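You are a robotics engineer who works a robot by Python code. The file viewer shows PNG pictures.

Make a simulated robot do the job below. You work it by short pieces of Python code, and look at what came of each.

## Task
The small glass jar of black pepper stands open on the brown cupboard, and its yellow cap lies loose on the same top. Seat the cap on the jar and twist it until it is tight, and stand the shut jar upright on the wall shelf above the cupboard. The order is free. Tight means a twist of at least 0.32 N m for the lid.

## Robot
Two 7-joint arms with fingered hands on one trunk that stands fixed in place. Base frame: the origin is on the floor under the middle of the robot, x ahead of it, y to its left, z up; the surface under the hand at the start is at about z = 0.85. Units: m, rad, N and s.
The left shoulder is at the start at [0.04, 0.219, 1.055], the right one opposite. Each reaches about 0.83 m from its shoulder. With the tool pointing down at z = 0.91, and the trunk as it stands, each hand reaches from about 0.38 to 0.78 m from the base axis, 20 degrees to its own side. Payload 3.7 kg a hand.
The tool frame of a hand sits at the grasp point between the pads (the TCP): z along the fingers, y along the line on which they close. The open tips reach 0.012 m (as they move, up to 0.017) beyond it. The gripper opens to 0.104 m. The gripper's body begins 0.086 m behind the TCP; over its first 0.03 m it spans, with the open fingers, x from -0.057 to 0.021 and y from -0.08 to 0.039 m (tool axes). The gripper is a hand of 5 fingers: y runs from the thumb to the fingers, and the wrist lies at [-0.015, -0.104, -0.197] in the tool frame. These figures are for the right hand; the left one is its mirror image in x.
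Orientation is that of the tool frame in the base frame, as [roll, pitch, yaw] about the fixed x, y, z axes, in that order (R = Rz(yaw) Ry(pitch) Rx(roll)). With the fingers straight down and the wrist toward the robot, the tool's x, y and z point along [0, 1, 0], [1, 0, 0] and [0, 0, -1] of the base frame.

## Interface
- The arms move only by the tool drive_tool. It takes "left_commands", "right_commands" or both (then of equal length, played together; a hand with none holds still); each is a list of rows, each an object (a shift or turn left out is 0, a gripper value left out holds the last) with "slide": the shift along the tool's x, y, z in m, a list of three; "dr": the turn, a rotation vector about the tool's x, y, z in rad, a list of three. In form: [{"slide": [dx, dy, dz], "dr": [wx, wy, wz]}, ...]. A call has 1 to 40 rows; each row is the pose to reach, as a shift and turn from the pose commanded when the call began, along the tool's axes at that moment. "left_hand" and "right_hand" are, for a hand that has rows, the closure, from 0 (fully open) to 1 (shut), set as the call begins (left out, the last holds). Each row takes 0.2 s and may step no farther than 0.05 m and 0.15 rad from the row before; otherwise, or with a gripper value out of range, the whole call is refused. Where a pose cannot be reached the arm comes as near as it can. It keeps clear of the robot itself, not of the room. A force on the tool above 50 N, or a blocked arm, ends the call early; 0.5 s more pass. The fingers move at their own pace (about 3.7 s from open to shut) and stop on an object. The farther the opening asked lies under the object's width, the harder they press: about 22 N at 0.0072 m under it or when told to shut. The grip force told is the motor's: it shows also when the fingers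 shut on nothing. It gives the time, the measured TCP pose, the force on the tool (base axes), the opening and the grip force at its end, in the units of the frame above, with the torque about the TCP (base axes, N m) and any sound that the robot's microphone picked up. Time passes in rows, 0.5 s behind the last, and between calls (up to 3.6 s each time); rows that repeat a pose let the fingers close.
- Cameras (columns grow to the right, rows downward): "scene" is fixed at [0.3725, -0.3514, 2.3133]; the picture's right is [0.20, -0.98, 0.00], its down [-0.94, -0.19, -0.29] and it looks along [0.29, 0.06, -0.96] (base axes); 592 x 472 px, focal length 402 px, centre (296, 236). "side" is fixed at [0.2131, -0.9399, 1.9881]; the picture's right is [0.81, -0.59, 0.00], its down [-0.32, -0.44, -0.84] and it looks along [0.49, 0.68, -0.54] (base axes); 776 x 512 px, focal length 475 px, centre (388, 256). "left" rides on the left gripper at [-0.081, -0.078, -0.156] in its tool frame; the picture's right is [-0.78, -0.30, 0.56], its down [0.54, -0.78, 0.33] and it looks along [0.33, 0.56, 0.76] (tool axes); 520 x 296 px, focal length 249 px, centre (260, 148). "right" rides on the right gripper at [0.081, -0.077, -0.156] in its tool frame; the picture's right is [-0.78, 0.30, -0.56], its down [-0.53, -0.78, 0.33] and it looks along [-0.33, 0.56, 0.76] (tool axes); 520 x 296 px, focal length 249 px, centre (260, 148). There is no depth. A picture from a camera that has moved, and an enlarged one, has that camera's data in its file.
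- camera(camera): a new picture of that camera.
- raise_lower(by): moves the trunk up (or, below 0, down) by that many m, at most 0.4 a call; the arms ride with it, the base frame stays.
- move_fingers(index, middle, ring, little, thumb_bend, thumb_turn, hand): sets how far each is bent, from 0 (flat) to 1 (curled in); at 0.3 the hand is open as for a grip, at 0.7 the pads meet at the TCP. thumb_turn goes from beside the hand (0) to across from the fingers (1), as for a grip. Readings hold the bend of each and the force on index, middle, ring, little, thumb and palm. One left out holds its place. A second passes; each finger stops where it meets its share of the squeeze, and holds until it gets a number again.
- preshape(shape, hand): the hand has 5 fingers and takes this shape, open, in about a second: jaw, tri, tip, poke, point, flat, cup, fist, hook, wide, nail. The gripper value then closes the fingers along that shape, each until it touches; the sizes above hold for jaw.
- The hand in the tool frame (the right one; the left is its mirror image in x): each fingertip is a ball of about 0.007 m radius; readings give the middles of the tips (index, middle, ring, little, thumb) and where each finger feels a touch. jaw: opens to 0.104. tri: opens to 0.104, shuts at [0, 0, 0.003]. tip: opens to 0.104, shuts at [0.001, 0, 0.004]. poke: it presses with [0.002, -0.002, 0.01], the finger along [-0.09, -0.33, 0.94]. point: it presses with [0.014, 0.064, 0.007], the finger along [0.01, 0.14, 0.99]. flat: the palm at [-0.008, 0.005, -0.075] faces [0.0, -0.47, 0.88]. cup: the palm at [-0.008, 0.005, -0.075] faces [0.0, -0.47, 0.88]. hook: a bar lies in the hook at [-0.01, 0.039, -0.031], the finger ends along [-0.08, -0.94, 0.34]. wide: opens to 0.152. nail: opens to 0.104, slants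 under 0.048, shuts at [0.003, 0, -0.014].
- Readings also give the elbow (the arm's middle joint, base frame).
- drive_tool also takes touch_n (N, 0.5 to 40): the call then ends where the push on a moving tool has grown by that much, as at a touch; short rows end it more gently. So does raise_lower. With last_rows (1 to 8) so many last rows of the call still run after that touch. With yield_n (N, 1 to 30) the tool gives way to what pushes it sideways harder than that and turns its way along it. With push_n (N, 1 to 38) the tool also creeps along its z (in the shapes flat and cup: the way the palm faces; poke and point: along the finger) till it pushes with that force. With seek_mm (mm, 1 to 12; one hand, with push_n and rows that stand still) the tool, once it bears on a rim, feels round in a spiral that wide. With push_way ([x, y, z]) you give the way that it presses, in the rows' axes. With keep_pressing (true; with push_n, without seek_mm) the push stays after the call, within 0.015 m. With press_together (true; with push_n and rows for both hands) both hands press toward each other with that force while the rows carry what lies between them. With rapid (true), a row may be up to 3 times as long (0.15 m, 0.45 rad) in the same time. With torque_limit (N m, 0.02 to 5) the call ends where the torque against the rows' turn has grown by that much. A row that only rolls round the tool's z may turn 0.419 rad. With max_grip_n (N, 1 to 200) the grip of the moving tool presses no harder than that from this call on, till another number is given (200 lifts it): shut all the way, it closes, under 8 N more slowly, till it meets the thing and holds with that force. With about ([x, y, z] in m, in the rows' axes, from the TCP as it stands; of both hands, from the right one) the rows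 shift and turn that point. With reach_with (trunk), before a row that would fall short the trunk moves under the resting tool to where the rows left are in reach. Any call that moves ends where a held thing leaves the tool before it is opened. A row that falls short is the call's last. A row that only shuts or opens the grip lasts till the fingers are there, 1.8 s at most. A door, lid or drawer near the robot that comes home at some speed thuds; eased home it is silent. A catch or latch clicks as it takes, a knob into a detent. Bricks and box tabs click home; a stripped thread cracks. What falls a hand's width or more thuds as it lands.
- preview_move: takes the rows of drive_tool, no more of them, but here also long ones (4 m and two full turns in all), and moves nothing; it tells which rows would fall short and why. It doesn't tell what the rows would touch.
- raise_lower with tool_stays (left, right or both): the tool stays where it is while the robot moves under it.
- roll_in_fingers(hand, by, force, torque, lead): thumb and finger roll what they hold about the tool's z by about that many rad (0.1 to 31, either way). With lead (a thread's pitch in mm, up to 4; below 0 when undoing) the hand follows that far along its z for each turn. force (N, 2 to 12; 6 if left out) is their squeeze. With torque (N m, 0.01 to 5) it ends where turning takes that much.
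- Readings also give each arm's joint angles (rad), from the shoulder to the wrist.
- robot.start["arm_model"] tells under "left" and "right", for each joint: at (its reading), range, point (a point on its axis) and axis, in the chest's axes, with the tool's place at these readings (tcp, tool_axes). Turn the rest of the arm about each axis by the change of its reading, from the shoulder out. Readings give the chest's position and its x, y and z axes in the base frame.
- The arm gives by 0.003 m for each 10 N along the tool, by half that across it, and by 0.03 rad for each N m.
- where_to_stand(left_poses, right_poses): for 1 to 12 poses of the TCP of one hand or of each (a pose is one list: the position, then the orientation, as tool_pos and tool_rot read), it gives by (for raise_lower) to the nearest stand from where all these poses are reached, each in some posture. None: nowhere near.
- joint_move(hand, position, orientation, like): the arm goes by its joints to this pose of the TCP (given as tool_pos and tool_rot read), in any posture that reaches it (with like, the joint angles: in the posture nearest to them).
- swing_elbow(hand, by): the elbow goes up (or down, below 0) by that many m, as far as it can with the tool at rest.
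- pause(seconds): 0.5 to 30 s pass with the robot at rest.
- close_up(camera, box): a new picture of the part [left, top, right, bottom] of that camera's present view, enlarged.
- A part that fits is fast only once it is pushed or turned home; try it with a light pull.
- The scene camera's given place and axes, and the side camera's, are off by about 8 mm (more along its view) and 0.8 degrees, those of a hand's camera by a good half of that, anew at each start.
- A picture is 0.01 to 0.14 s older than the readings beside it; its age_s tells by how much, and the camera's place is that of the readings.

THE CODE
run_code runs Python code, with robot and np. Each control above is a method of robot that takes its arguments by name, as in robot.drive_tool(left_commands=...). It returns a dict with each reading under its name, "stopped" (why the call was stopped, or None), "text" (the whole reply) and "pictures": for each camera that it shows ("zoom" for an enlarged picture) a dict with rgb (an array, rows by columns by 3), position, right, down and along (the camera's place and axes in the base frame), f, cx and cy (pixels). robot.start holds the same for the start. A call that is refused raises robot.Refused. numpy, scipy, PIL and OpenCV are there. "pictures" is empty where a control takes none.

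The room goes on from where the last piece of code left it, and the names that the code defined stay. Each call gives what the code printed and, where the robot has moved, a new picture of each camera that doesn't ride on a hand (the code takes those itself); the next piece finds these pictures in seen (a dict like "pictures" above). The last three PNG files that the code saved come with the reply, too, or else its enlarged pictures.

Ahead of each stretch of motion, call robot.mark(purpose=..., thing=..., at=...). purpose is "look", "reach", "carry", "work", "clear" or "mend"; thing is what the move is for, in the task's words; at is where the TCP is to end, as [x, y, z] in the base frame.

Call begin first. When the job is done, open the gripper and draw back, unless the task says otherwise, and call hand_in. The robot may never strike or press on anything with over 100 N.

Request:
begin()

```text
The code runs in /workdir/runs/start0.
time: 0.0
left_tool_pos: [0.4916, 0.2191, 1.2966]
left_tool_rot: [-3.141, 0.002, 1.573]
left_wrist_force: [0.5, 0.9, -0.1]
left_torque: [-0.04, 0.03, -0.03]
left_grip_width: 0.1035
left_finger_force: 0.0
left_shape: jaw
left_bend: [0.3, 0.3, 0.3, 0.3, 0.3, 0.97]
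left_finger forces: [0.0, 0.0, 0.0, 0.0, 0.0, 0.0]
left_fingertips: [[-0.0059, 0.0579, 0.0025], [0.0107, 0.0581, 0.004], [0.0283, 0.0606, -0.0004], [0.0436, 0.0574, -0.0191], [0.0003, -0.0594, 0.0025]]
left_joint angles: [2.265, 0.445, -1.08, 0.969, 1.3, -2.012, 0.476]
left_elbow: [0.2577, 0.3401, 1.252]
right_tool_pos: [0.5975, -0.2196, 1.2536]
right_tool_rot: [-3.14, 0.0, 1.57]
right_wrist_force: [0.6, 1.4, 0.4]
right_torque: [0.0, 0.02, -0.02]
right_grip_width: 0.1038
right_finger_force: 0.0
right_shape: jaw
right_bend: [0.3, 0.3, 0.3, 0.3, 0.3, 0.97]
right_finger forces: [0.0, 0.1, 0.0, 0.0, 0.0, 0.0]
right_fingertips: [[0.0065, 0.0576, 0.0031], [-0.0114, 0.0595, 0.0039], [-0.028, 0.0589, -0.0002], [-0.0432, 0.0574, -0.0189], [0.0008, -0.0595, 0.0028]]
right_joint angles: [2.131, 0.201, -0.817, 0.497, 0.866, -1.819, 0.173]
right_elbow: [0.2988, -0.2696, 1.234]
trunk travel left (down, up): [-0.292, 0.179]
chest position: [0.0031, 0.0007, 1.0548]
chest axes: [[1.0, 0.0, -0.0022], [0.0, 1.0, -0.0002], [0.0022, 0.0002, 1.0]]
at 0 s; pictures: scene, side
```

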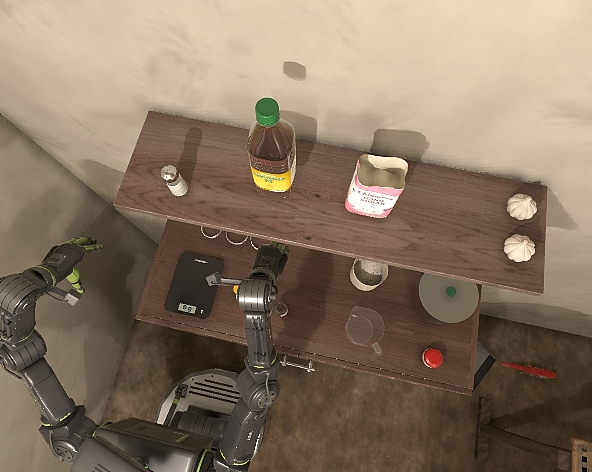

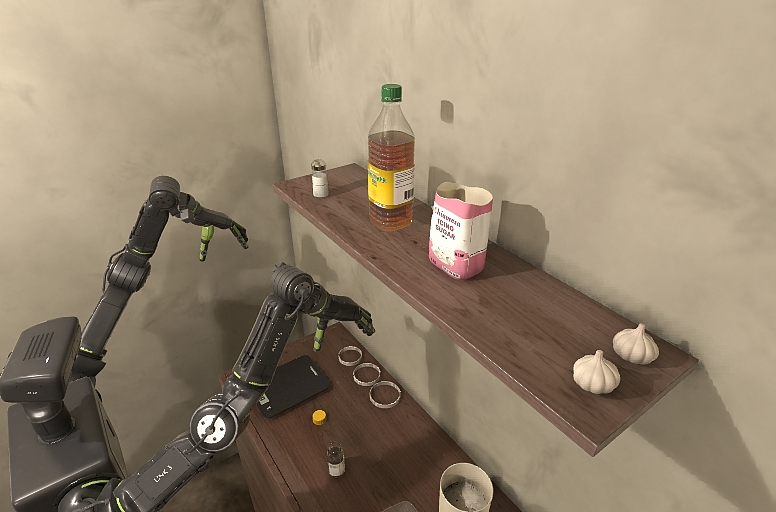

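```python
from PIL import Image
import json
print({k:v for k,v in robot.start.items() if k not in('pictures','text')})
def save(p,name,scale=1):
    im=Image.fromarray(np.asarray(p['rgb']).astype(np.uint8))
    if scale!=1: im=im.resize((int(im.width*scale),int(im.height*scale)),Image.LANCZOS)
    im.save(name)
def meta(p): return {k:v for k,v in p.items() if k!='rgb'}
z1=robot.close_up(camera='side',box=[280,390,380,490])['pictures']['zoom']; save(z1,'a.png'); print(meta(z1), z1['rgb'].shape)
z2=robot.close_up(camera='scene',box=[215,255,315,335])['pictures']['zoom']; save(z2,'b.png'); print(meta(z2), z2['rgb'].shape)
r=robot.camera(camera='right')['pictures']['right']; save(r,'c.png',2); print(meta(r))
```

```text
{'stopped': None, 'time': 0.0, 'left_tool_pos': [0.4916, 0.2191, 1.2966], 'left_tool_rot': [-3.141, 0.002, 1.573], 'left_wrist_force': [0.5, 0.9, -0.1], 'left_torque': [-0.04, 0.03, -0.03], 'left_grip_width': 0.1035, 'left_finger_force': 0.0, 'left_shape': 'jaw', 'left_bend': [0.3, 0.3, 0.3, 0.3, 0.3, 0.97], 'left_finger forces': [0.0, 0.0, 0.0, 0.0, 0.0, 0.0], 'left_fingertips': [[-0.0059, 0.0579, 0.0025], [0.0107, 0.0581, 0.004], [0.0283, 0.0606, -0.0004], [0.0436, 0.0574, -0.0191], [0.0003, -0.0594, 0.0025]], 'left_joint angles': [2.265, 0.445, -1.08, 0.969, 1.3, -2.012, 0.476], 'left_elbow': [0.2577, 0.3401, 1.252], 'right_tool_pos': [0.5975, -0.2196, 1.2536], 'right_tool_rot': [-3.14, 0.0, 1.57], 'right_wrist_force': [0.6, 1.4, 0.4], 'right_torque': [0.0, 0.02, -0.02], 'right_grip_width': 0.1038, 'right_finger_force': 0.0, 'right_shape': 'jaw', 'right_bend': [0.3, 0.3, 0.3, 0.3, 0.3, 0.97], 'right_finger forces': [0.0, 0.1, 0.0, 0.0, 0.0, 0.0], 'right_fingertips': [[0.0065, 0.0576, 0.0031], [-0.0114, 0.0595, 0.0039], [-0.028, 0.0589, -0.0002], [-0.0432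, 0.0574, -0.0189], [0.0008, -0.0595, 0.0028]], 'right_joint angles': [2.131, 0.201, -0.817, 0.497, 0.866, -1.819, 0.173], 'right_elbow': [0.2988, -0.2696, 1.234], 'trunk travel left (down, up)': [-0.292, 0.179], 'chest position': [0.0031, 0.0007, 1.0548], 'chest axes': [[1.0, 0.0, -0.0022], [0.0, 1.0, -0.0002], [0.0022, 0.0002, 1.0]], 'arm_model': {'left': {'at': [2.26509, 0.44454, -1.07984, 0.96936, 1.30097, -2.01254, 0.47682], 'range': [[-1.15192, 2.96706], [-0.40143, 2.56563], [-2.56563, 2.56563], [0.03491, 2.51327], [-2.86234, 2.86234], [-2.00713, 2.00713], [-3.00197, 3.00197]], 'point': [[0.0377, 0.1504, 0.0007], [0.0377, 0.2189, 0.0007], [0.1036, 0.2598, 0.0558], [0.2572, 0.3393, 0.1966], [0.3046, 0.3167, 0.2767], [0.3807, 0.2344, 0.4412], [0.4139, 0.2344, 0.3974]], 'axis': [[0.0, -1.0, -0.0002], [-0.6415, -0.0002, 0.7671], [-0.6926, -0.4298, -0.5793], [0.7212, -0.4256, -0.5466], [-0.3823, 0.4134, -0.8264], [-0.3645, -0.8893, -0.2762], [-0.6041, 0.0001, 0.7969]], 'slides': [False, False, False, False, False, False, False], 'tcp': [0.4857, 0.2193, 0.2443], 'tool_axes': [[-0.0013, 1.0, -0.0011], [1.0, 0.0013, 0.0029], [0.0029, -0.0011, -1.0]]}, 'right': {'at': [2.13105, 0.20141, -0.81681, 0.49777, 0.86551, -1.81933, 0.17226], 'range': [[-1.15192, 2.96706], [-0.40143, 2.56563], [-2.56563, 2.56563], [0.03491, 2.51327], [-2.86234, 2.86234], [-2.00713, 2.00713], [-3.00197, 3.00197]], 'point': [[0.0377, -0.1509, 0.0006], [0.0377, -0.2194, 0.0006], [0.1166, -0.2384, 0.0503], [0.2958, -0.2686, 0.1795], [0.3654, -0.2676, 0.2453], [0.4874, -0.2347, 0.3992], [0.5206, -0.2347, 0.3553]], 'axis': [[0.0, -1.0, -0.0002], [0.5332, 0.0002, -0.846], [0.8289, -0.2002, 0.5224], [-0.5046, -0.6708, 0.5435], [0.6129, 0.165, 0.7727], [0.1359, -0.9854, 0.1026], [0.6037, 0.0002, -0.7972]], 'slides':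 [False, False, False, False, False, False, False], 'tcp': [0.5924, -0.2197, 0.2022], 'tool_axes': [[0.0008, 1.0, 0.0009], [1.0, -0.0008, 0.0024], [0.0024, 0.0009, -1.0]]}}}
{'position': array([ 0.2131, -0.9399,  1.9881]), 'right': array([ 0.8107, -0.5854,  0.    ]), 'down': array([-0.3155, -0.4369, -0.8423]), 'along': array([ 0.4931,  0.6829, -0.539 ]), 'f': 2433.3, 'cx': 685.0, 'cy': -686.1, 'age_s': 0.085} (512, 776, 3)
{'position': array([ 0.3725, -0.3514,  2.3133]), 'right': array([ 0.2011, -0.9796,  0.    ]), 'down': array([-0.9367, -0.1923, -0.2926]), 'along': array([ 0.2866,  0.0588, -0.9562]), 'f': 2372.2, 'cx': 478.9, 'cy': -112.1, 'age_s': 0.104} (472, 592, 3)
{'position': array([ 0.5229, -0.1377,  1.4086]), 'right': array([ 0.2959, -0.7771,  0.5555]), 'down': array([-0.7786, -0.5332, -0.331 ]), 'along': array([ 0.5534, -0.3345, -0.7628]), 'f': 249.4, 'cx': 260.0, 'cy': 148.0, 'age_s': 0.038}
at 0 s; pictures: a.png, b.png, c.png
```

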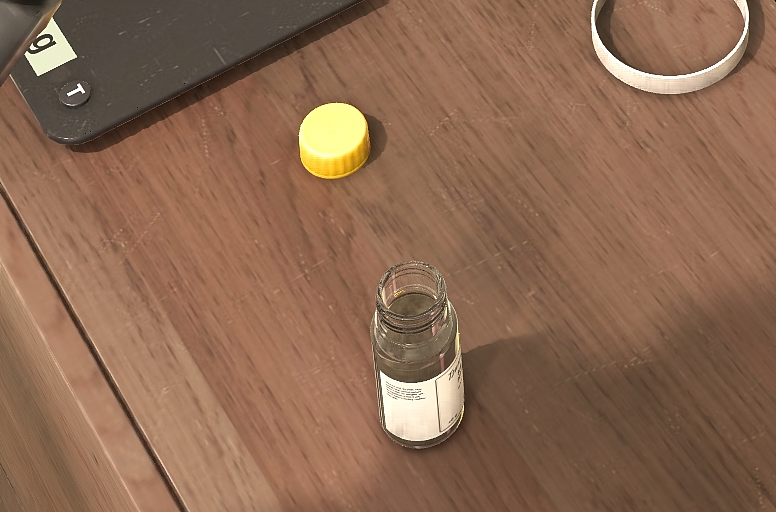

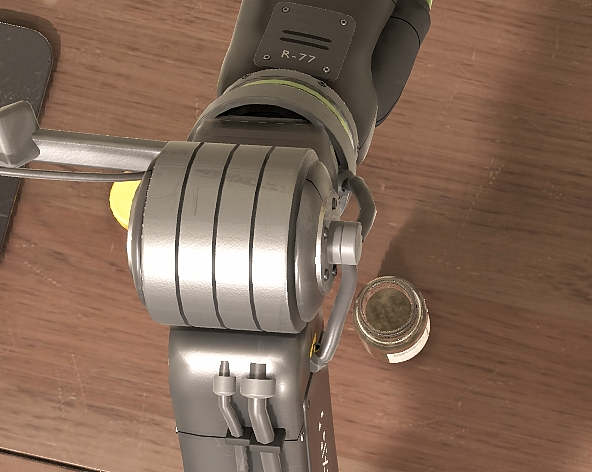

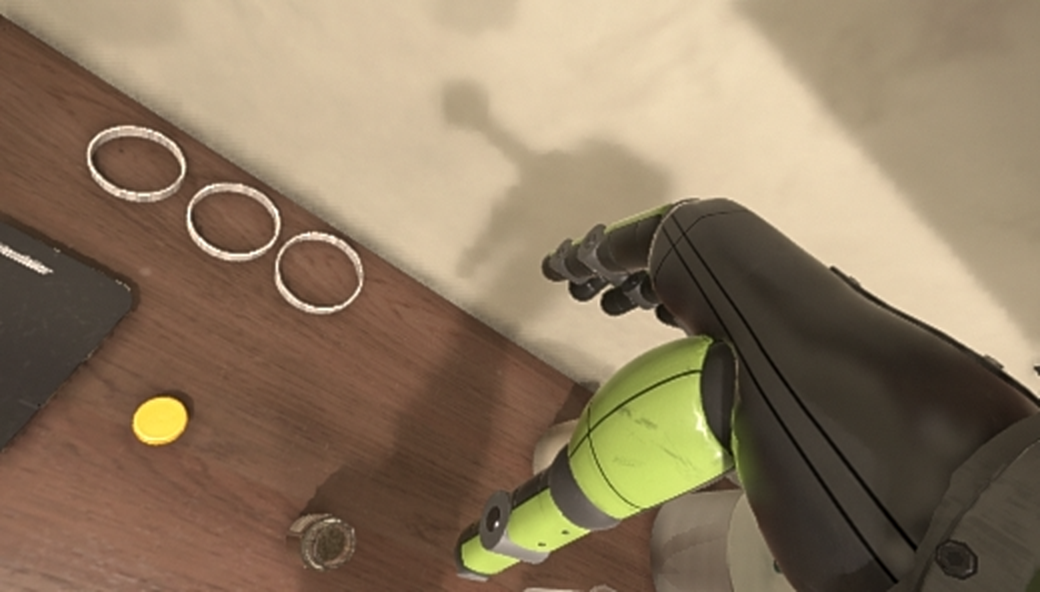

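```python
def ray(p,u,v):
    d=np.array(p['along'])+np.array(p['right'])*(u-p['cx'])/p['f']+np.array(p['down'])*(v-p['cy'])/p['f']
    return np.array(p['position'],float), d/np.linalg.norm(d)
def onz(p,u,v,z):
    o,d=ray(p,u,v); return o+d*(z-o[2])/d[2]
def tri(*obs):
    A=np.zeros((3,3));b=np.zeros(3);R=[]
    for p,u,v in obs:
        o,d=ray(p,u,v);M=np.eye(3)-np.outer(d,d);A+=M;b+=M@o;R.append((o,M))
    x=np.linalg.solve(A,b)
    return x,[round(float(np.linalg.norm(M@(x-o))),4) for o,M in R]
def proj(p,X):
    d=np.asarray(X,float)-np.array(p['position'])
    z=d@np.array(p['along'])
    return np.stack([p['cx']+p['f']*(d@np.array(p['right']))/z, p['cy']+p['f']*(d@np.array(p['down']))/z],-1)
def zoom(cam,box,name=None,scale=1):
    p=robot.close_up(camera=cam,box=[int(round(b)) for b in box])['pictures']['zoom']
    if name: save(p,name,scale)
    return p
np.set_printoptions(precision=4,suppress=True)
print('jar mouth',tri((z1,411,286),(z2,390,305)), tri((z1,411,286),(z2,390,305),(r,328/2,543/2)))
print('cap top',tri((z1,334,128),(r,160/2,420/2)))
S0=robot.start['pictures']
z3=zoom('right',[50,180,230,296],'a.png',2)
l=robot.camera(camera='left')['pictures']['left']; save(l,'b.png',2)
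save(S0['scene'],'c.png',2)
```

```text
jar mouth (array([ 0.5294, -0.2706,  0.9696]), [0.0046, 0.0046]) (array([ 0.5372, -0.2621,  0.9495]), [0.0037, 0.0114, 0.0083])
cap top (array([ 0.5833, -0.0966,  0.873 ]), [0.0026, 0.0026])
at 0 s; pictures: a.png, b.png, c.png
```

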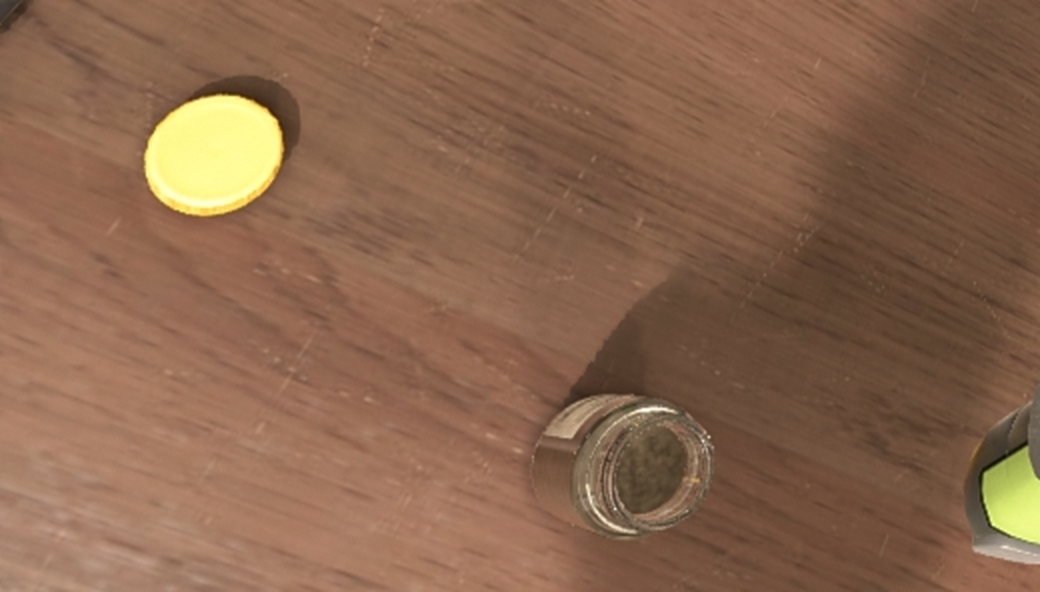

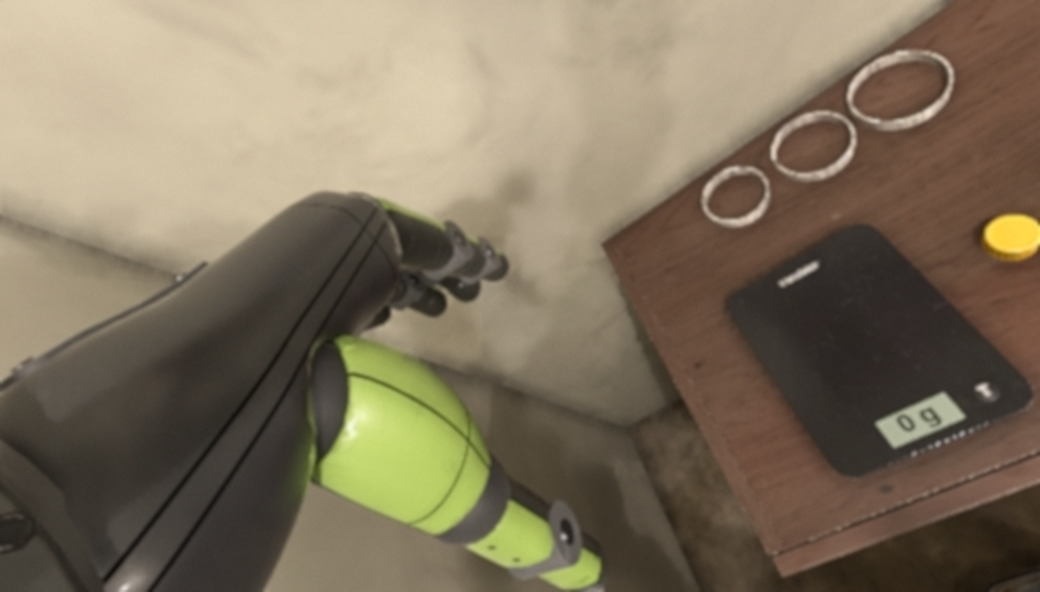

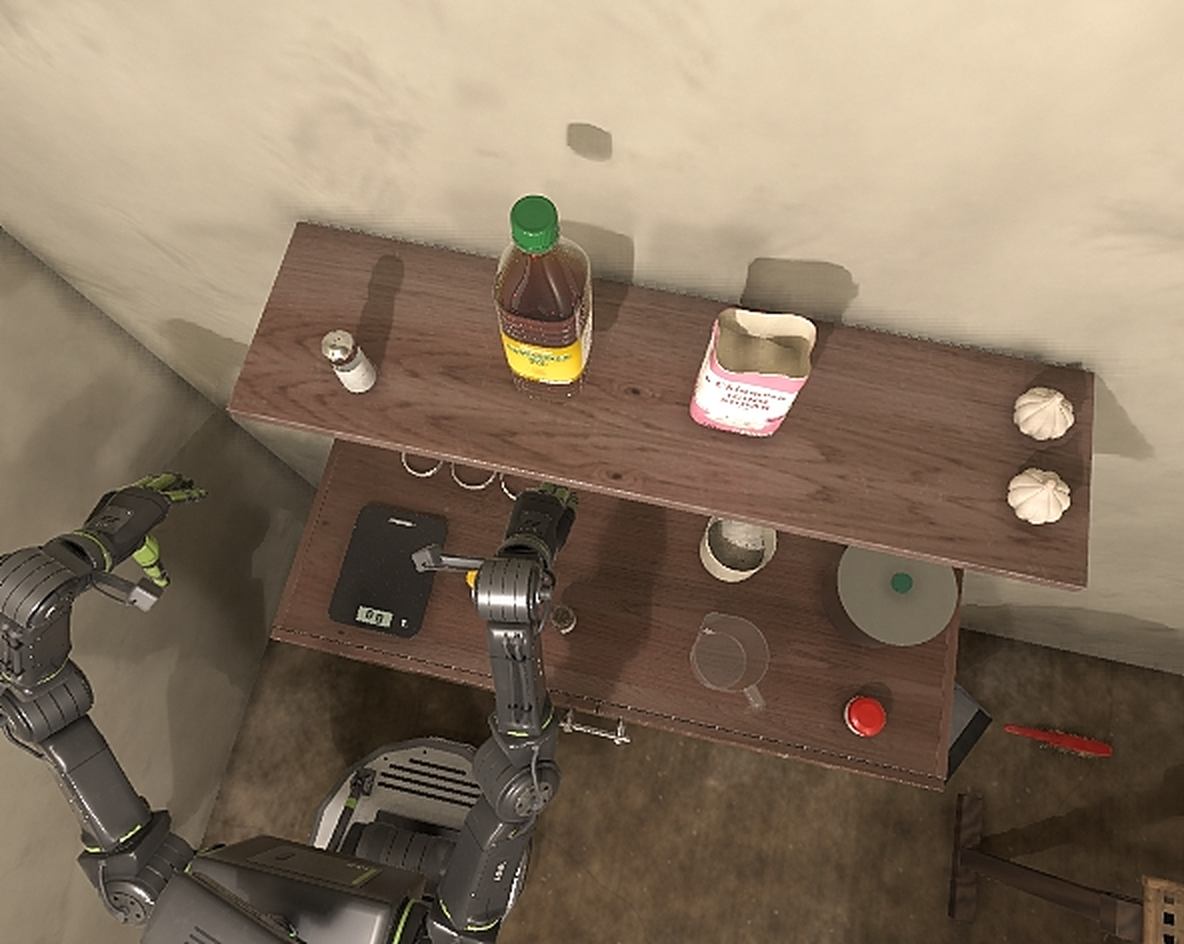

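```python
sc,sd=S0['scene'],S0['side']
print(meta(sc),meta(sd),meta(l))
for n,a,b in [('FL',(114,204.5),(273,185)),('BL',(149,111),(355,163)),('BR',(546.5,185.5),(698,359)),('FR',(543,292),(597,449)),('oilcap',(267,107),(391,88)),('salt',(169,172),(318,163)),('garlic1',(526,202),(641,325)),('garlic2',(524,247),(600,351))]:
    print(n,tri((sc,*a),(sd,*b)))
print('cap',tri((z1,334,128),(z3,214/2,151/2),(l,1012/2,234/2)))
print('mouth',tri((z1,411,286),(z2,390,305),(z3,660/2,472/2)))
print('T',tri((z1,75,92),(l,986/2,390/2),(sc,403/2,622/2)))
print('cupb BL',tri((sd,338,322),(l,603/2,243/2)))
for uv in [(270,638),(945,789),(962,570)]: print(onz(sc,uv[0]/2,uv[1]/2,0.85))
zoom('side',[260,150,390,235],'a.png');zoom('side',[560,310,720,470],'b.png');zoom('side',[230,310,420,430],'c.png')
```

```text
{'position': array([ 0.3725, -0.3514,  2.3133]), 'right': array([ 0.2011, -0.9796,  0.    ]), 'down': array([-0.9367, -0.1923, -0.2926]), 'along': array([ 0.2866,  0.0588, -0.9562]), 'f': 402.1, 'cx': 296.0, 'cy': 236.0, 'age_s': 0.104} {'position': array([ 0.2131, -0.9399,  1.9881]), 'right': array([ 0.8107, -0.5854,  0.    ]), 'down': array([-0.3155, -0.4369, -0.8423]), 'along': array([ 0.4931,  0.6829, -0.539 ]), 'f': 475.3, 'cx': 388.0, 'cy': 256.0, 'age_s': 0.085} {'position': array([0.4152, 0.139 , 1.452 ]), 'right': array([-0.2961, -0.7771, -0.5554]), 'down': array([-0.7784,  0.5334, -0.3311]), 'along': array([ 0.5534,  0.3343, -0.7628]), 'f': 249.4, 'cx': 260.0, 'cy': 148.0, 'age_s': 0.021}
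FL (array([0.6084, 0.0936, 1.5084]), [0.0041, 0.0041])
BL (array([0.8434, 0.0894, 1.5117]), [0.0036, 0.0036])
BR (array([ 0.8292, -0.8062,  1.5213]), [0.0006, 0.0006])
FR (array([ 0.5968, -0.807 ,  1.5177]), [0.0013, 0.0013])
oilcap (array([ 0.7266, -0.2347,  1.7834]), [0.0021, 0.0021])
salt (array([ 0.6704, -0.0361,  1.5922]), [0.0029, 0.0029])
garlic1 (array([ 0.7618, -0.7436,  1.5693]), [0.0056, 0.0056])
garlic2 (array([ 0.6668, -0.7422,  1.574 ]), [0.0076, 0.0076])
cap (array([ 0.5836, -0.0932,  0.8656]), [0.0024, 0.0048, 0.0033])
mouth (array([ 0.5366, -0.2646,  0.9549]), [0.0026, 0.0104, 0.0085])
T (array([0.4699, 0.0116, 0.8721]), [0.004, 0.0022, 0.0056])
cupb BL (array([0.8458, 0.2479, 0.8492]), [0.0006, 0.0006])
[0.3908 0.2407 0.85  ]
[ 0.3802 -0.9618  0.85  ]
[ 0.7634 -0.9641  0.85  ]
at 0 s; pictures: a.png, b.png, c.png
```

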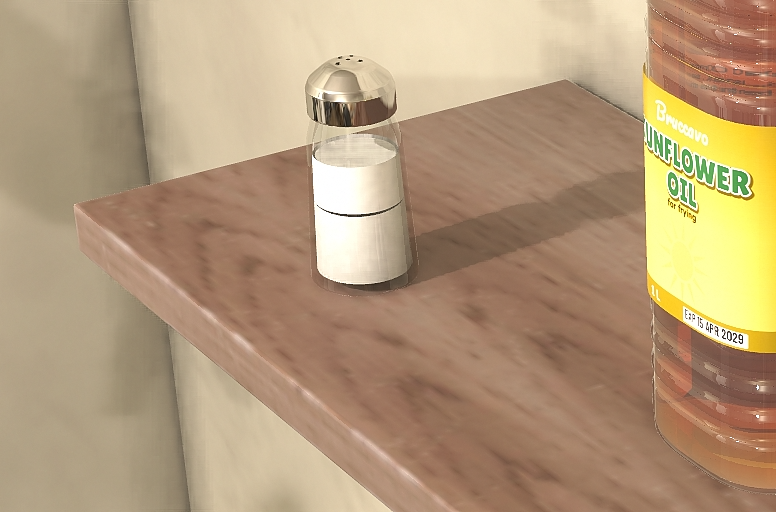

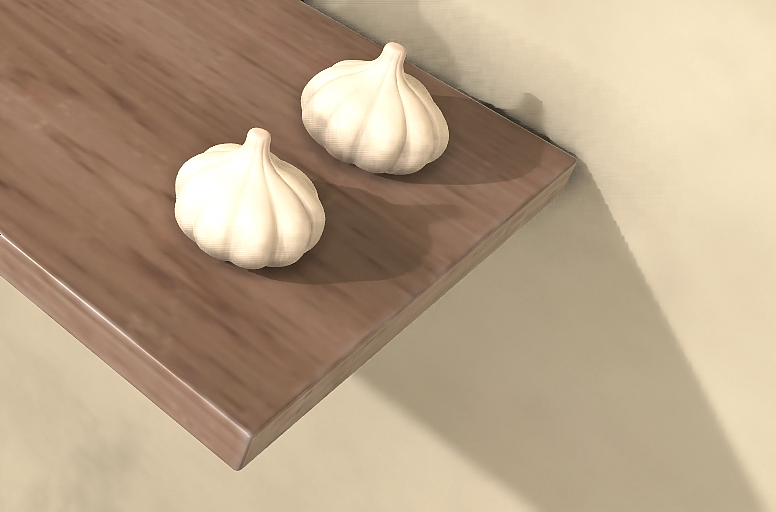

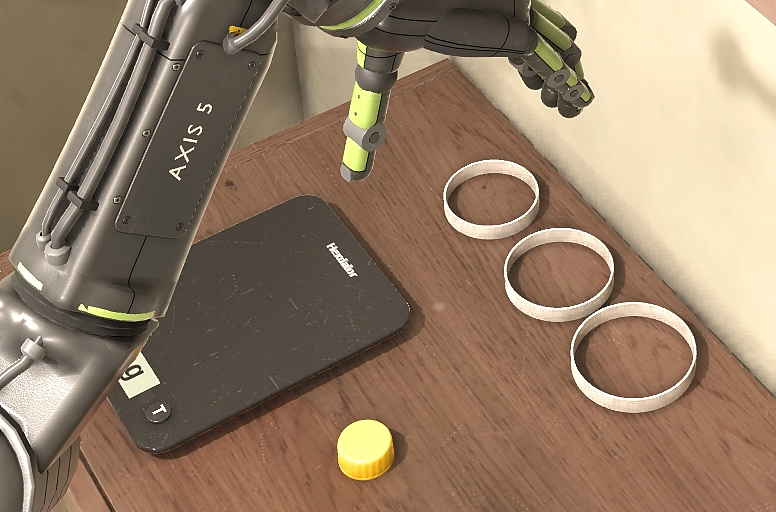

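```python
za=zoom('scene',[105,90,305,250],'a.png',2); zb=zoom('scene',[235,110,425,262],'b.png',2); zc=zoom('side',[340,170,520,300],'c.png',1.5)
print('floor corner',onz(l,630/2,428/2,0), onz(l,695/2,590/2,0), onz(sc,200/2,850/2,0))
```

```text
floor corner [0.8362 0.5928 0.    ] [0.4035 0.6127 0.    ] [-0.1599  0.5917  0.    ]
at 0 s; pictures: a.png, b.png, c.png
```

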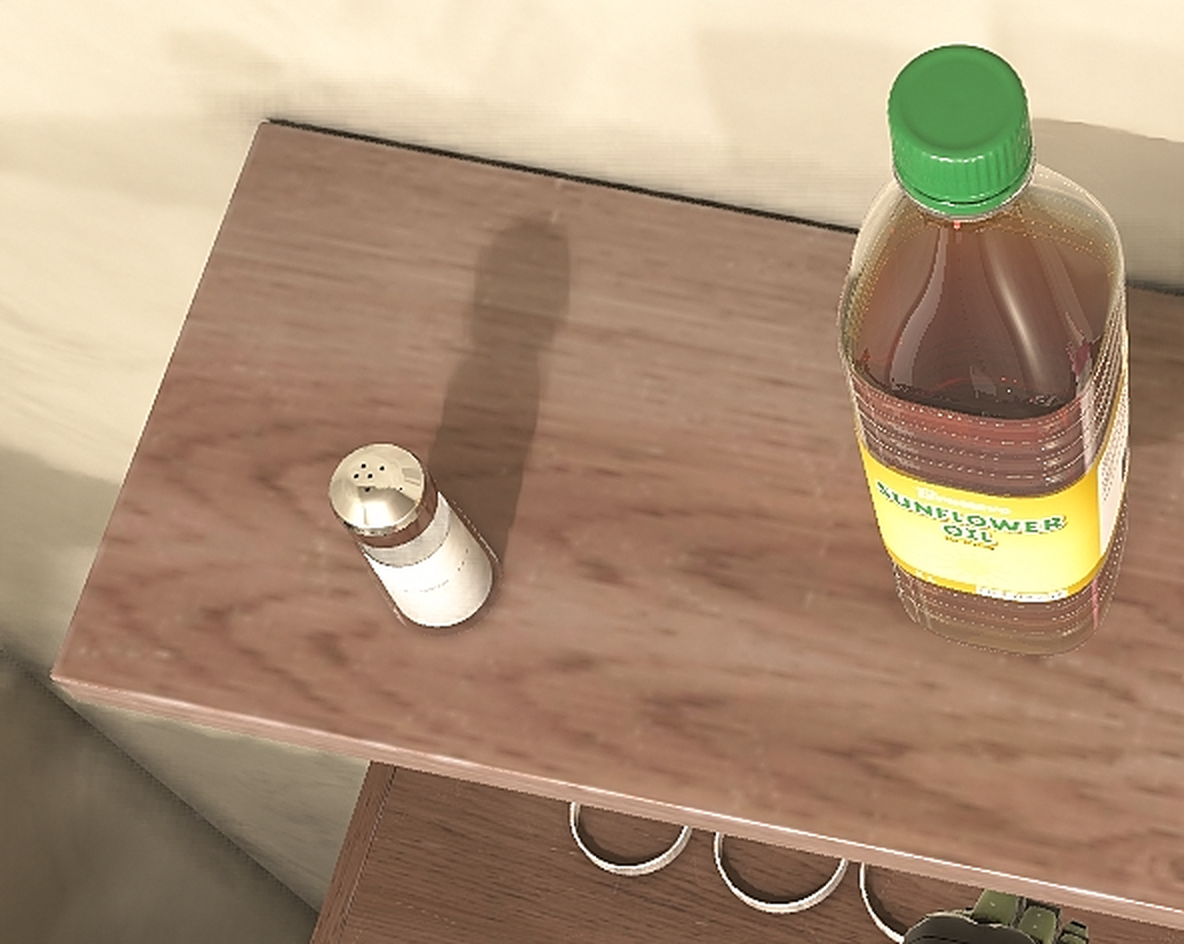

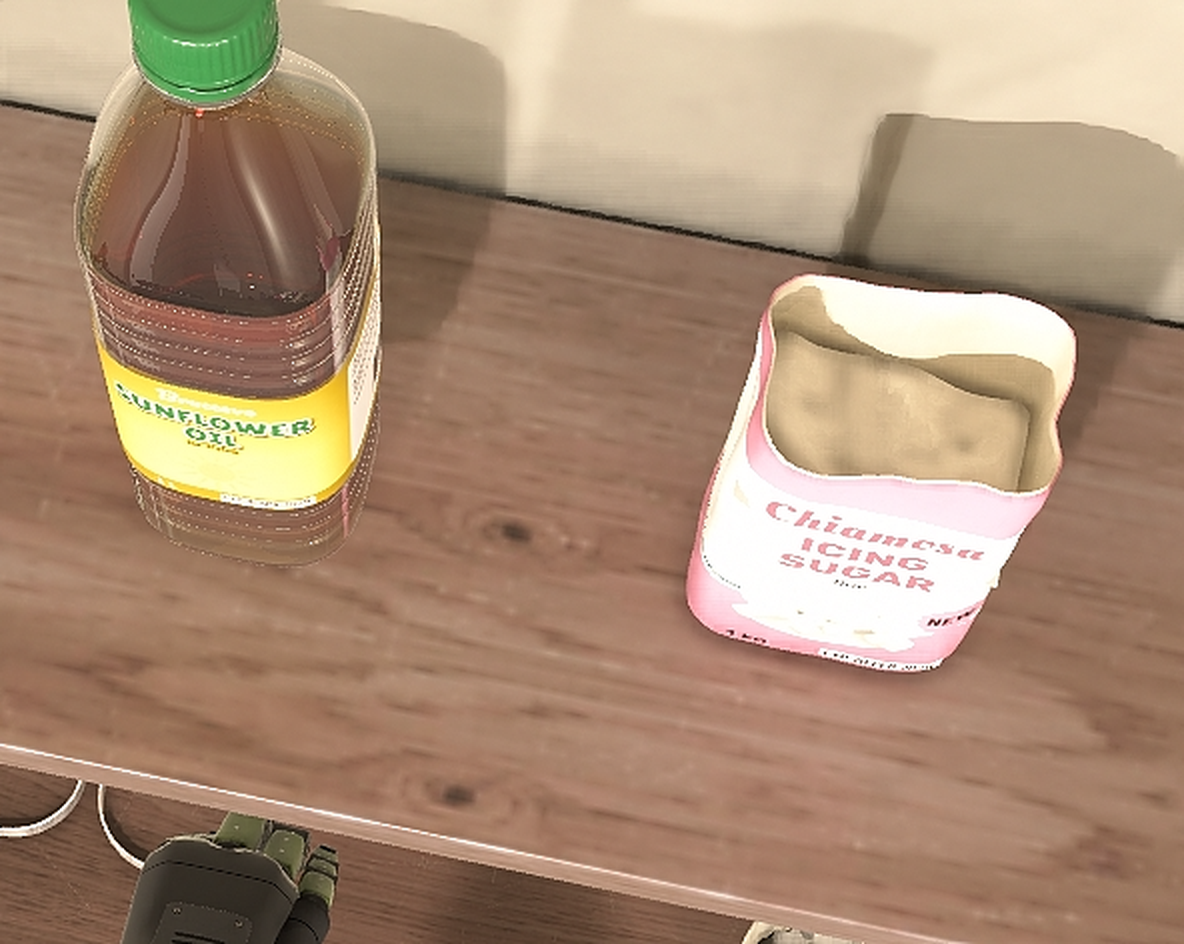

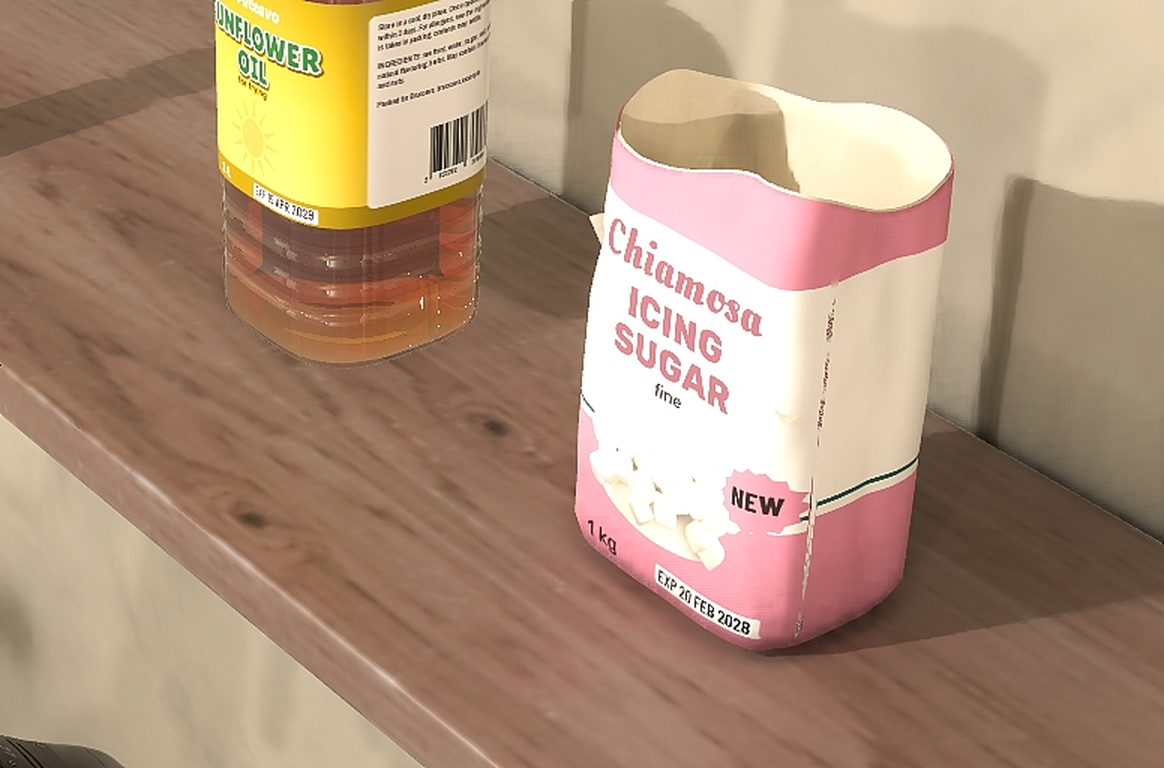

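```python
from scipy.spatial.transform import Rotation as Rot, Slerp
from scipy.optimize import least_squares
AM=robot.start['arm_model']
def fk(h,q,chest=np.array([0.0031,0.0007,1.0548]),axes=np.eye(3)):
    m=AM[h];R=np.eye(3);t=np.zeros(3);pts=[]
    for i in range(7):
        a=np.array(m['axis'][i]);a=a/np.linalg.norm(a);p=np.array(m['point'][i])
        pts.append(R@p+t)
        Ri=Rot.from_rotvec(a*(q[i]-m['at'][i])).as_matrix()
        t=R@(p-Ri@p)+t;R=R@Ri
    A=np.array(axes).T
    return A@(R@np.array(m['tcp'])+t)+chest, A@R@np.array(m['tool_axes']).T, np.array(pts)@A.T+chest
def ik(h,P,R,q0,cz=1.0548,w=0.002):
    lo,hi=np.array(AM[h]['range']).T
    q0=np.clip(q0,lo+1e-3,hi-1e-3);ch=np.array([0.0031,0.0007,cz])
    def f(q):
        p,r_,_=fk(h,q,ch)
        return np.r_[p-P,0.2*Rot.from_matrix(r_@R.T).as_rotvec(),w*(q-q0)]
    s=least_squares(f,q0,bounds=(lo,hi))
    return s.x,np.linalg.norm(s.fun[:6]),fk(h,s.x,ch)[2]
def Rdown(psi):
    a=np.radians(psi);y=np.array([np.cos(a),np.sin(a),0]);z=np.array([0,0,-1.]);return np.c_[np.cross(y,z),y,z]
def Rside(h,head,tilt):
    a=np.radians(head);t=np.radians(tilt)
    z=np.array([np.cos(a)*np.cos(t),np.sin(a)*np.cos(t),-np.sin(t)])
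    y=np.array([-np.sin(a),np.cos(a),0])*(1 if h=='left' else -1)
    return np.c_[np.cross(y,z),y,z]
def rpy(R): return Rot.from_matrix(R).as_euler('xyz')
for n,p,uv in [('oil FL',za,(915,630)),('oil FR',za,(1085,645)),('sugar FL',zb,(695,620)),('sugar FR',zb,(945,668)),('knot1',zb,(512,532)),('knot2',zb,(455,794))]:
    print(n,onz(p,uv[0]/2,uv[1]/2,1.513))
print(tri((zb,256,266),(zc,494/1.5,427/1.5)),tri((zb,455/2,397),(zc,251/1.5,519/1.5)))
import time
t0=time.time()
for cz in (1.055,1.15,1.23):
  for sgn in (1,-1):
    q=np.array(robot.start['right_joint angles'])
    out=[]
    for psi in range(0,sgn*181,sgn*20):
        q,e,pts=ik('right',np.array([0.536,-0.264,0.945]),Rdown(psi),q,cz)
        out.append((psi,round(e,3)))
    print(cz,out)
print(time.time()-t0)
```

```text
oil FL [ 0.6829 -0.2083  1.513 ]
oil FR [ 0.6896 -0.27    1.513 ]
sugar FL [ 0.6909 -0.3958  1.513 ]
sugar FR [ 0.6909 -0.4819  1.513 ]
knot1 [ 0.7103 -0.3284  1.513 ]
knot2 [ 0.6135 -0.3273  1.513 ]
(array([ 0.7136, -0.3301,  1.514 ]), [0.0039, 0.0039]) (array([ 0.6173, -0.329 ,  1.5141]), [0.0044, 0.0044])
1.055 [(0, np.float64(0.0)), (20, np.float64(0.0)), (40, np.float64(0.0)), (60, np.float64(0.0)), (80, np.float64(0.0)), (100, np.float64(0.0)), (120, np.float64(0.0)), (140, np.float64(0.001)), (160, np.float64(0.011)), (180, np.float64(0.015))]
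1.055 [(0, np.float64(0.0)), (-20, np.float64(0.0)), (-40, np.float64(0.0)), (-60, np.float64(0.0)), (-80, np.float64(0.0)), (-100, np.float64(0.0)), (-120, np.float64(0.0)), (-140, np.float64(0.0)), (-160, np.float64(0.009)), (-180, np.float64(0.056))]
1.15 [(0, np.float64(0.0)), (20, np.float64(0.0)), (40, np.float64(0.0)), (60, np.float64(0.0)), (80, np.float64(0.0)), (100, np.float64(0.0)), (120, np.float64(0.0)), (140, np.float64(0.0)), (160, np.float64(0.0)), (180, np.float64(0.0))]
1.15 [(0, np.float64(0.0)), (-20, np.float64(0.0)), (-40, np.float64(0.0)), (-60, np.float64(0.0)), (-80, np.float64(0.0)), (-100, np.float64(0.0)), (-120, np.float64(0.0)), (-140, np.float64(0.0)), (-160, np.float64(0.0)), (-180, np.float64(0.04))]
1.23 [(0, np.float64(0.0)), (20, np.float64(0.0)), (40, np.float64(0.0)), (60, np.float64(0.0)), (80, np.float64(0.0)), (100, np.float64(0.0)), (120, np.float64(0.0)), (140, np.float64(0.0)), (160, np.float64(0.0)), (180, np.float64(0.0))]
1.23 [(0, np.float64(0.0)), (-20, np.float64(0.0)), (-40, np.float64(0.0)), (-60, np.float64(0.0)), (-80, np.float64(0.0)), (-100, np.float64(0.0)), (-120, np.float64(0.0)), (-140, np.float64(0.0)), (-160, np.float64(0.0)), (-180, np.float64(0.023))]
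1.1268091201782227
at 0 s; pictures: none, as the robot has not moved
```

```python
import cv2
def ortho(p,x0,x1,y0,y1,z=0.85,res=0.001):
    xs=np.arange(x1,x0,-res);ys=np.arange(y1,y0,-res)
    X,Y=np.meshgrid(xs,ys,indexing='ij')
    uv=proj(p,np.stack([X,Y,np.full_like(X,z)],-1)).astype(np.float32)-0.5
    return cv2.remap(np.asarray(p['rgb']).astype(np.uint8),uv[...,0],uv[...,1],cv2.INTER_LINEAR)
def mosaic(cam,box,k=3):
    base=robot.camera(camera=cam)['pictures'][cam];H,W=base['rgb'].shape[:2]
    out=np.zeros((H*k,W*k,3),np.uint8);w,h=W//k,H//k
    q=dict(base);q['f']=base['f']*k;q['cx']=base['cx']*k;q['cy']=base['cy']*k
    for v in range(box[1],box[3],h-4):
        for u in range(box[0],box[2],w-4):
            u=min(u,W-w);v_=min(v,H-h)
            p=zoom(cam,[u,v_,u+w,v_+h])
            U,V=np.meshgrid(np.arange(u*k+1,(u+w)*k-1)+.5,np.arange(v_*k+1,(v_+h)*k-1)+.5)
            mu=((U-q['cx'])/q['f']*p['f']+p['cx']-.5).astype(np.float32);mv=((V-q['cy'])/q['f']*p['f']+p['cy']-.5).astype(np.float32)
            t=cv2.remap(np.asarray(p['rgb']).astype(np.uint8),mu,mv,cv2.INTER_LINEAR,borderMode=cv2.BORDER_REPLICATE).astype(float)
            t*=base['rgb'][v_:v_+h,u:u+w].mean()/t.mean()
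            out[v_*k+1:(v_+h)*k-1,u*k+1:(u+w)*k-1]=np.clip(t,0,255)
    q['rgb']=out;return q
M={'scene':mosaic('scene',[120,200,480,400],3),'side':mosaic('side',[230,310,520,510],4),'right':mosaic('right',[0,0,330,290],3),'left':mosaic('left',[290,0,515,290],3)}
O={k:ortho(p,0.37,0.86,-0.45,0.26) for k,p in M.items()}
Image.fromarray(np.vstack([np.hstack([O['scene'],O['side']]),np.hstack([O['left'],O['right']])])).save('a.png')
```

```text
at 0 s; pictures: a.png
```

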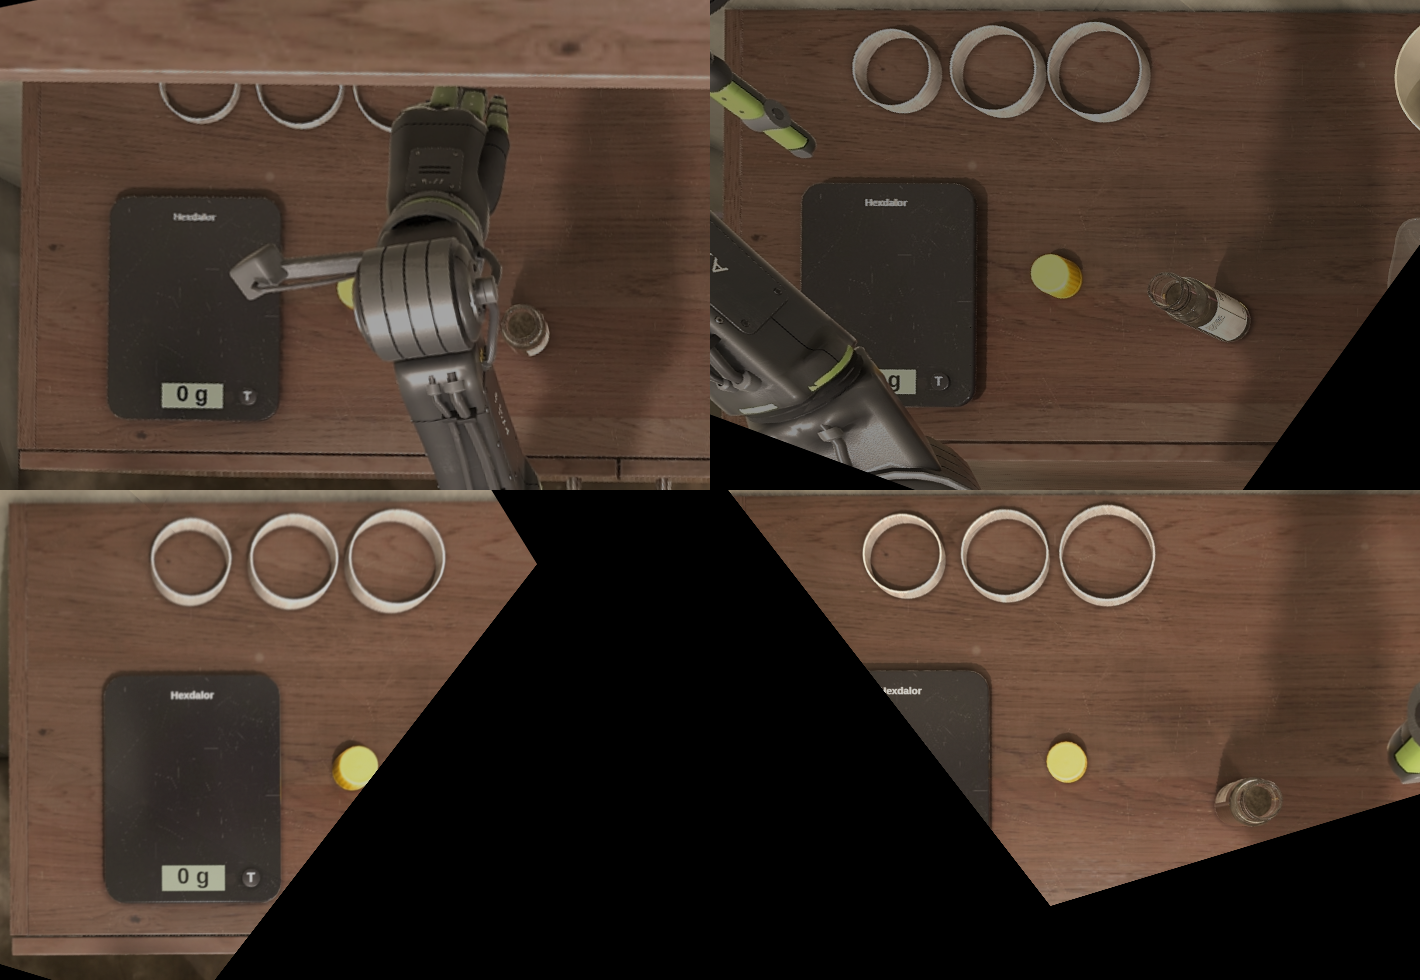

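```python
CAMS=['scene','side','left','right']
corr={c:np.zeros(6) for c in CAMS}; ZT=0.85
def fix(p,cam,c=None):
    c=corr[cam] if c is None else c
    A=np.c_[p['right'],p['down'],p['along']];U,_,Vt=np.linalg.svd(A);A=U@Vt
    q=dict(p);q['position']=np.array(p['position'])+A@c[:3];B=A@Rot.from_rotvec(c[3:]).as_matrix()
    q['right'],q['down'],q['along']=B.T;return q
def prep(o):
    f=o.astype(np.float32);g=f.mean(-1)
    m=(f[...,0]>1.15*f[...,1])&(f[...,0]<2.0*f[...,1])&(f[...,1]>1.02*f[...,2])&(g>25)
    g=np.log(g+5);g=cv2.GaussianBlur(g,(0,0),1.0)-cv2.GaussianBlur(g,(0,0),4)
    return g,cv2.erode(cv2.morphologyEx(m.astype(np.uint8),cv2.MORPH_CLOSE,np.ones((3,3))),np.ones((9,9)))
def match(va,vb,box=(0.38,0.85,-0.5,0.25),S=18,P=18,res=0.001,thr=0.6,step=16):
    (ca,pa),(cb,pb)=va,vb;fa,fb=fix(pa,ca),fix(pb,cb)
    (ga,ma),(gb,mb)=prep(ortho(fa,*box,z=ZT,res=res)),prep(ortho(fb,*box,z=ZT,res=res));out=[]
    for i in range(P+S,ga.shape[0]-P-S,step):
        for j in range(P+S,ga.shape[1]-P-S,step):
            if ma[i-P:i+P+1,j-P:j+P+1].mean()<.99 or mb[i-P:i+P+1,j-P:j+P+1].mean()<.95: continue
            c=cv2.matchTemplate(gb[i-P-S:i+P+S+1,j-P-S:j+P+S+1],ga[i-P:i+P+1,j-P:j+P+1],cv2.TM_CCOEFF_NORMED)
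            a,b=np.unravel_index(c.argmax(),c.shape)
            if c[a,b]<thr or a in(0,2*S) or b in (0,2*S): continue
            da=(c[a-1,b]-c[a+1,b])/(2*(c[a-1,b]-2*c[a,b]+c[a+1,b]));db=(c[a,b-1]-c[a,b+1])/(2*(c[a,b-1]-2*c[a,b]+c[a,b+1]))
            XA=[box[1]-i*res,box[3]-j*res,ZT];XB=[box[1]-(i+a+da-S)*res,box[3]-(j+b+db-S)*res,ZT]
            out.append(np.r_[proj(fa,XA),proj(fb,XB)])
    return (va,vb,np.array(out))
def back(p,uv,z):
    d=np.array(p['along'])+np.outer((uv[:,0]-p['cx'])/p['f'],p['right'])+np.outer((uv[:,1]-p['cy'])/p['f'],p['down'])
    return p['position']+d*((z-p['position'][2])/d[:,2])[:,None]
PTS=[[('scene',zb,256,266),('side',zc,494/1.5,427/1.5)],[('scene',zb,455/2,397),('side',zc,251/1.5,519/1.5)]]
KNOWN=[]
def solve(pairs,zprior=(0.85,0.004)):
    global ZT
    def f(x):
        C={c:x[6*i:6*i+6] for i,c in enumerate(CAMS)};z=x[24];res=[]
        for (ca,pa),(cb,pb),m in pairs:
            if len(m)==0: continue
            e=(back(fix(pa,ca,C[ca]),m[:,:2],z)-back(fix(pb,cb,C[cb]),m[:,2:],z))[:,:2]/0.0007
            n=np.linalg.norm(e,axis=1,keepdims=True)+1e-9
            res.append((e/n*np.sqrt(np.log1p(n**2))).ravel()*min(1,np.sqrt(30/len(m))))
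        for o in PTS:
            obs=[(fix(p,c,C[c]),u,v) for c,p,u,v in o];X,_=tri(*obs)
            for p,u,v in obs:
                oo,d=ray(p,u,v);res.append(np.cross(X-oo,d)/0.0007)
        for c,p,u,v,X,s in KNOWN:
            oo,d=ray(fix(p,c,C[c]),u,v);res.append(np.cross(X-oo,d)/s)
        for c in CAMS:
            k=1 if c in('scene','side') else .55
            res.append(C[c]/(k*np.array([.005,.005,.008,.008,.008,.008])))
        res.append([(z-zprior[0])/zprior[1]])
        return np.concatenate(res)
    x0=np.r_[np.concatenate([corr[c] for c in CAMS]),ZT]
    s=least_squares(f,x0,x_scale=0.005)
    for i,c in enumerate(CAMS): corr[c]=s.x[6*i:6*i+6]
    ZT=s.x[24]
    for (ca,pa),(cb,pb),m in pairs:
        if len(m):
            e=np.linalg.norm(back(fix(pa,ca),m[:,:2],ZT)-back(fix(pb,cb),m[:,2:],ZT),axis=1);print(ca,cb,len(m),'median mm',round(np.median(e)*1e3,2))
    print(corr,ZT)
V=[(c,M[c]) for c in CAMS]
pairs=[match(V[i],V[j]) for i in range(4) for j in range(i+1,4)]
solve(pairs)
print('cap',tri((fix(z1,'side'),334,128),(fix(z3,'right'),214/2,151/2),(fix(l,'left'),1012/2,234/2)))
print('mouth',tri((fix(z1,'side'),411,286),(fix(z2,'scene'),390,305),(fix(z3,'right'),660/2,472/2)))
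for n,a,b in [('FL',(114,204.5),(273,185)),('BL',(149,111),(355,163)),('BR',(546.5,185.5),(698,359)),('FR',(543,292),(597,446)),('oilcap',(267,107),(391,88)),('salt',(167.5,170),(318.5,160))]:
    print(n,tri((fix(sc,'scene'),*a),(fix(sd,'side'),*b)))
```

```text
scene side 226 median mm 0.14
scene left 117 median mm 0.15
scene right 38 median mm 0.09
side left 103 median mm 0.11
side right 337 median mm 0.09
left right 84 median mm 0.08
{'scene': array([ 0.0042, -0.0065,  0.0047,  0.0052, -0.0075, -0.0103]), 'side': array([ 0.0002, -0.0017, -0.0035,  0.0006, -0.0019, -0.0048]), 'left': array([ 0.0012, -0.0002,  0.0025,  0.0056,  0.0011,  0.0022]), 'right': array([-0.0019,  0.0011, -0.0057, -0.0026, -0.0041,  0.0017])} 0.8507862844479672
cap (array([ 0.5813, -0.0917,  0.8681]), [0.0006, 0.0006, 0.0003])
mouth (array([ 0.5393, -0.2606,  0.9523]), [0.0005, 0.0014, 0.0011])
FL (array([0.6111, 0.0993, 1.5083]), [0.0001, 0.0001])
BL (array([0.8476, 0.0979, 1.512 ]), [0.0008, 0.0008])
BR (array([ 0.8493, -0.802 ,  1.5117]), [0.0003, 0.0003])
FR (array([ 0.6128, -0.8029,  1.5101]), [0.0013, 0.0013])
oilcap (array([ 0.7298, -0.2302,  1.7869]), [0.001, 0.001])
salt (array([ 0.6755, -0.0296,  1.5995]), [0.0002, 0.0002])
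at 0 s; pictures: none, as the robot has not moved
```

```python
def circ(c,rad,n=(0,0,1)):
    n=np.array(n,float);a=np.cross(n,[0.3,1,0.01]);a/=np.linalg.norm(a);b=np.cross(n,a);t=np.linspace(0,2*np.pi,90)[:,None]
    return np.array(c)+rad*(a*np.cos(t)+b*np.sin(t))
def overlay(p,cam,curves,centre,half,size=600):
    q=fix(p,cam);c=proj(q,centre);dist=(np.array(centre)-q['position'])@q['along'];h=half*q['f']/dist;k=size/(2*h)
    A=np.array([[k,0,-(c[0]-h)*k+0.5*k-0.5],[0,k,-(c[1]-h)*k+0.5*k-0.5]])
    im=cv2.warpAffine(np.asarray(p['rgb']).astype(np.uint8),A,(size,size),flags=cv2.INTER_CUBIC)
    for cu in curves:
        uv=(proj(q,np.atleast_2d(cu))-(c-h))*k-0.5
        for u,v in uv[::2]: cv2.circle(im,(int(u*16),int(v*16)),20 if len(uv)>6 else 50,(0,255,255),-1,cv2.LINE_AA,4)
    return im
def sheet(ims,name='a.png',cols=2):
    while len(ims)%cols: ims=ims+[np.zeros_like(ims[0])]
    Image.fromarray(np.vstack([np.hstack(ims[i:i+cols]) for i in range(0,len(ims),cols)])).save(name)
J=np.array([0.5393,-0.2606,ZT]);C=np.array([0.5813,-0.0917,ZT]);U=np.array([0,0,1.])
def jarm(J): return [circ(J+U*0.003,0.0212),circ(J+U*0.075,0.0212),circ(J+U*0.100,0.016)]
def capm(C): return [circ(C,0.0195),circ(C+U*0.018,0.019)]
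sheet([overlay(z1,'side',jarm(J),J+U*.05,0.055),overlay(z3,'right',jarm(J),J+U*.05,0.055),overlay(z1,'side',capm(C),C+U*.01,0.03),overlay(z2,'scene',jarm(J),J+U*.05,0.04)])
```

```text
at 0 s; pictures: a.png
```

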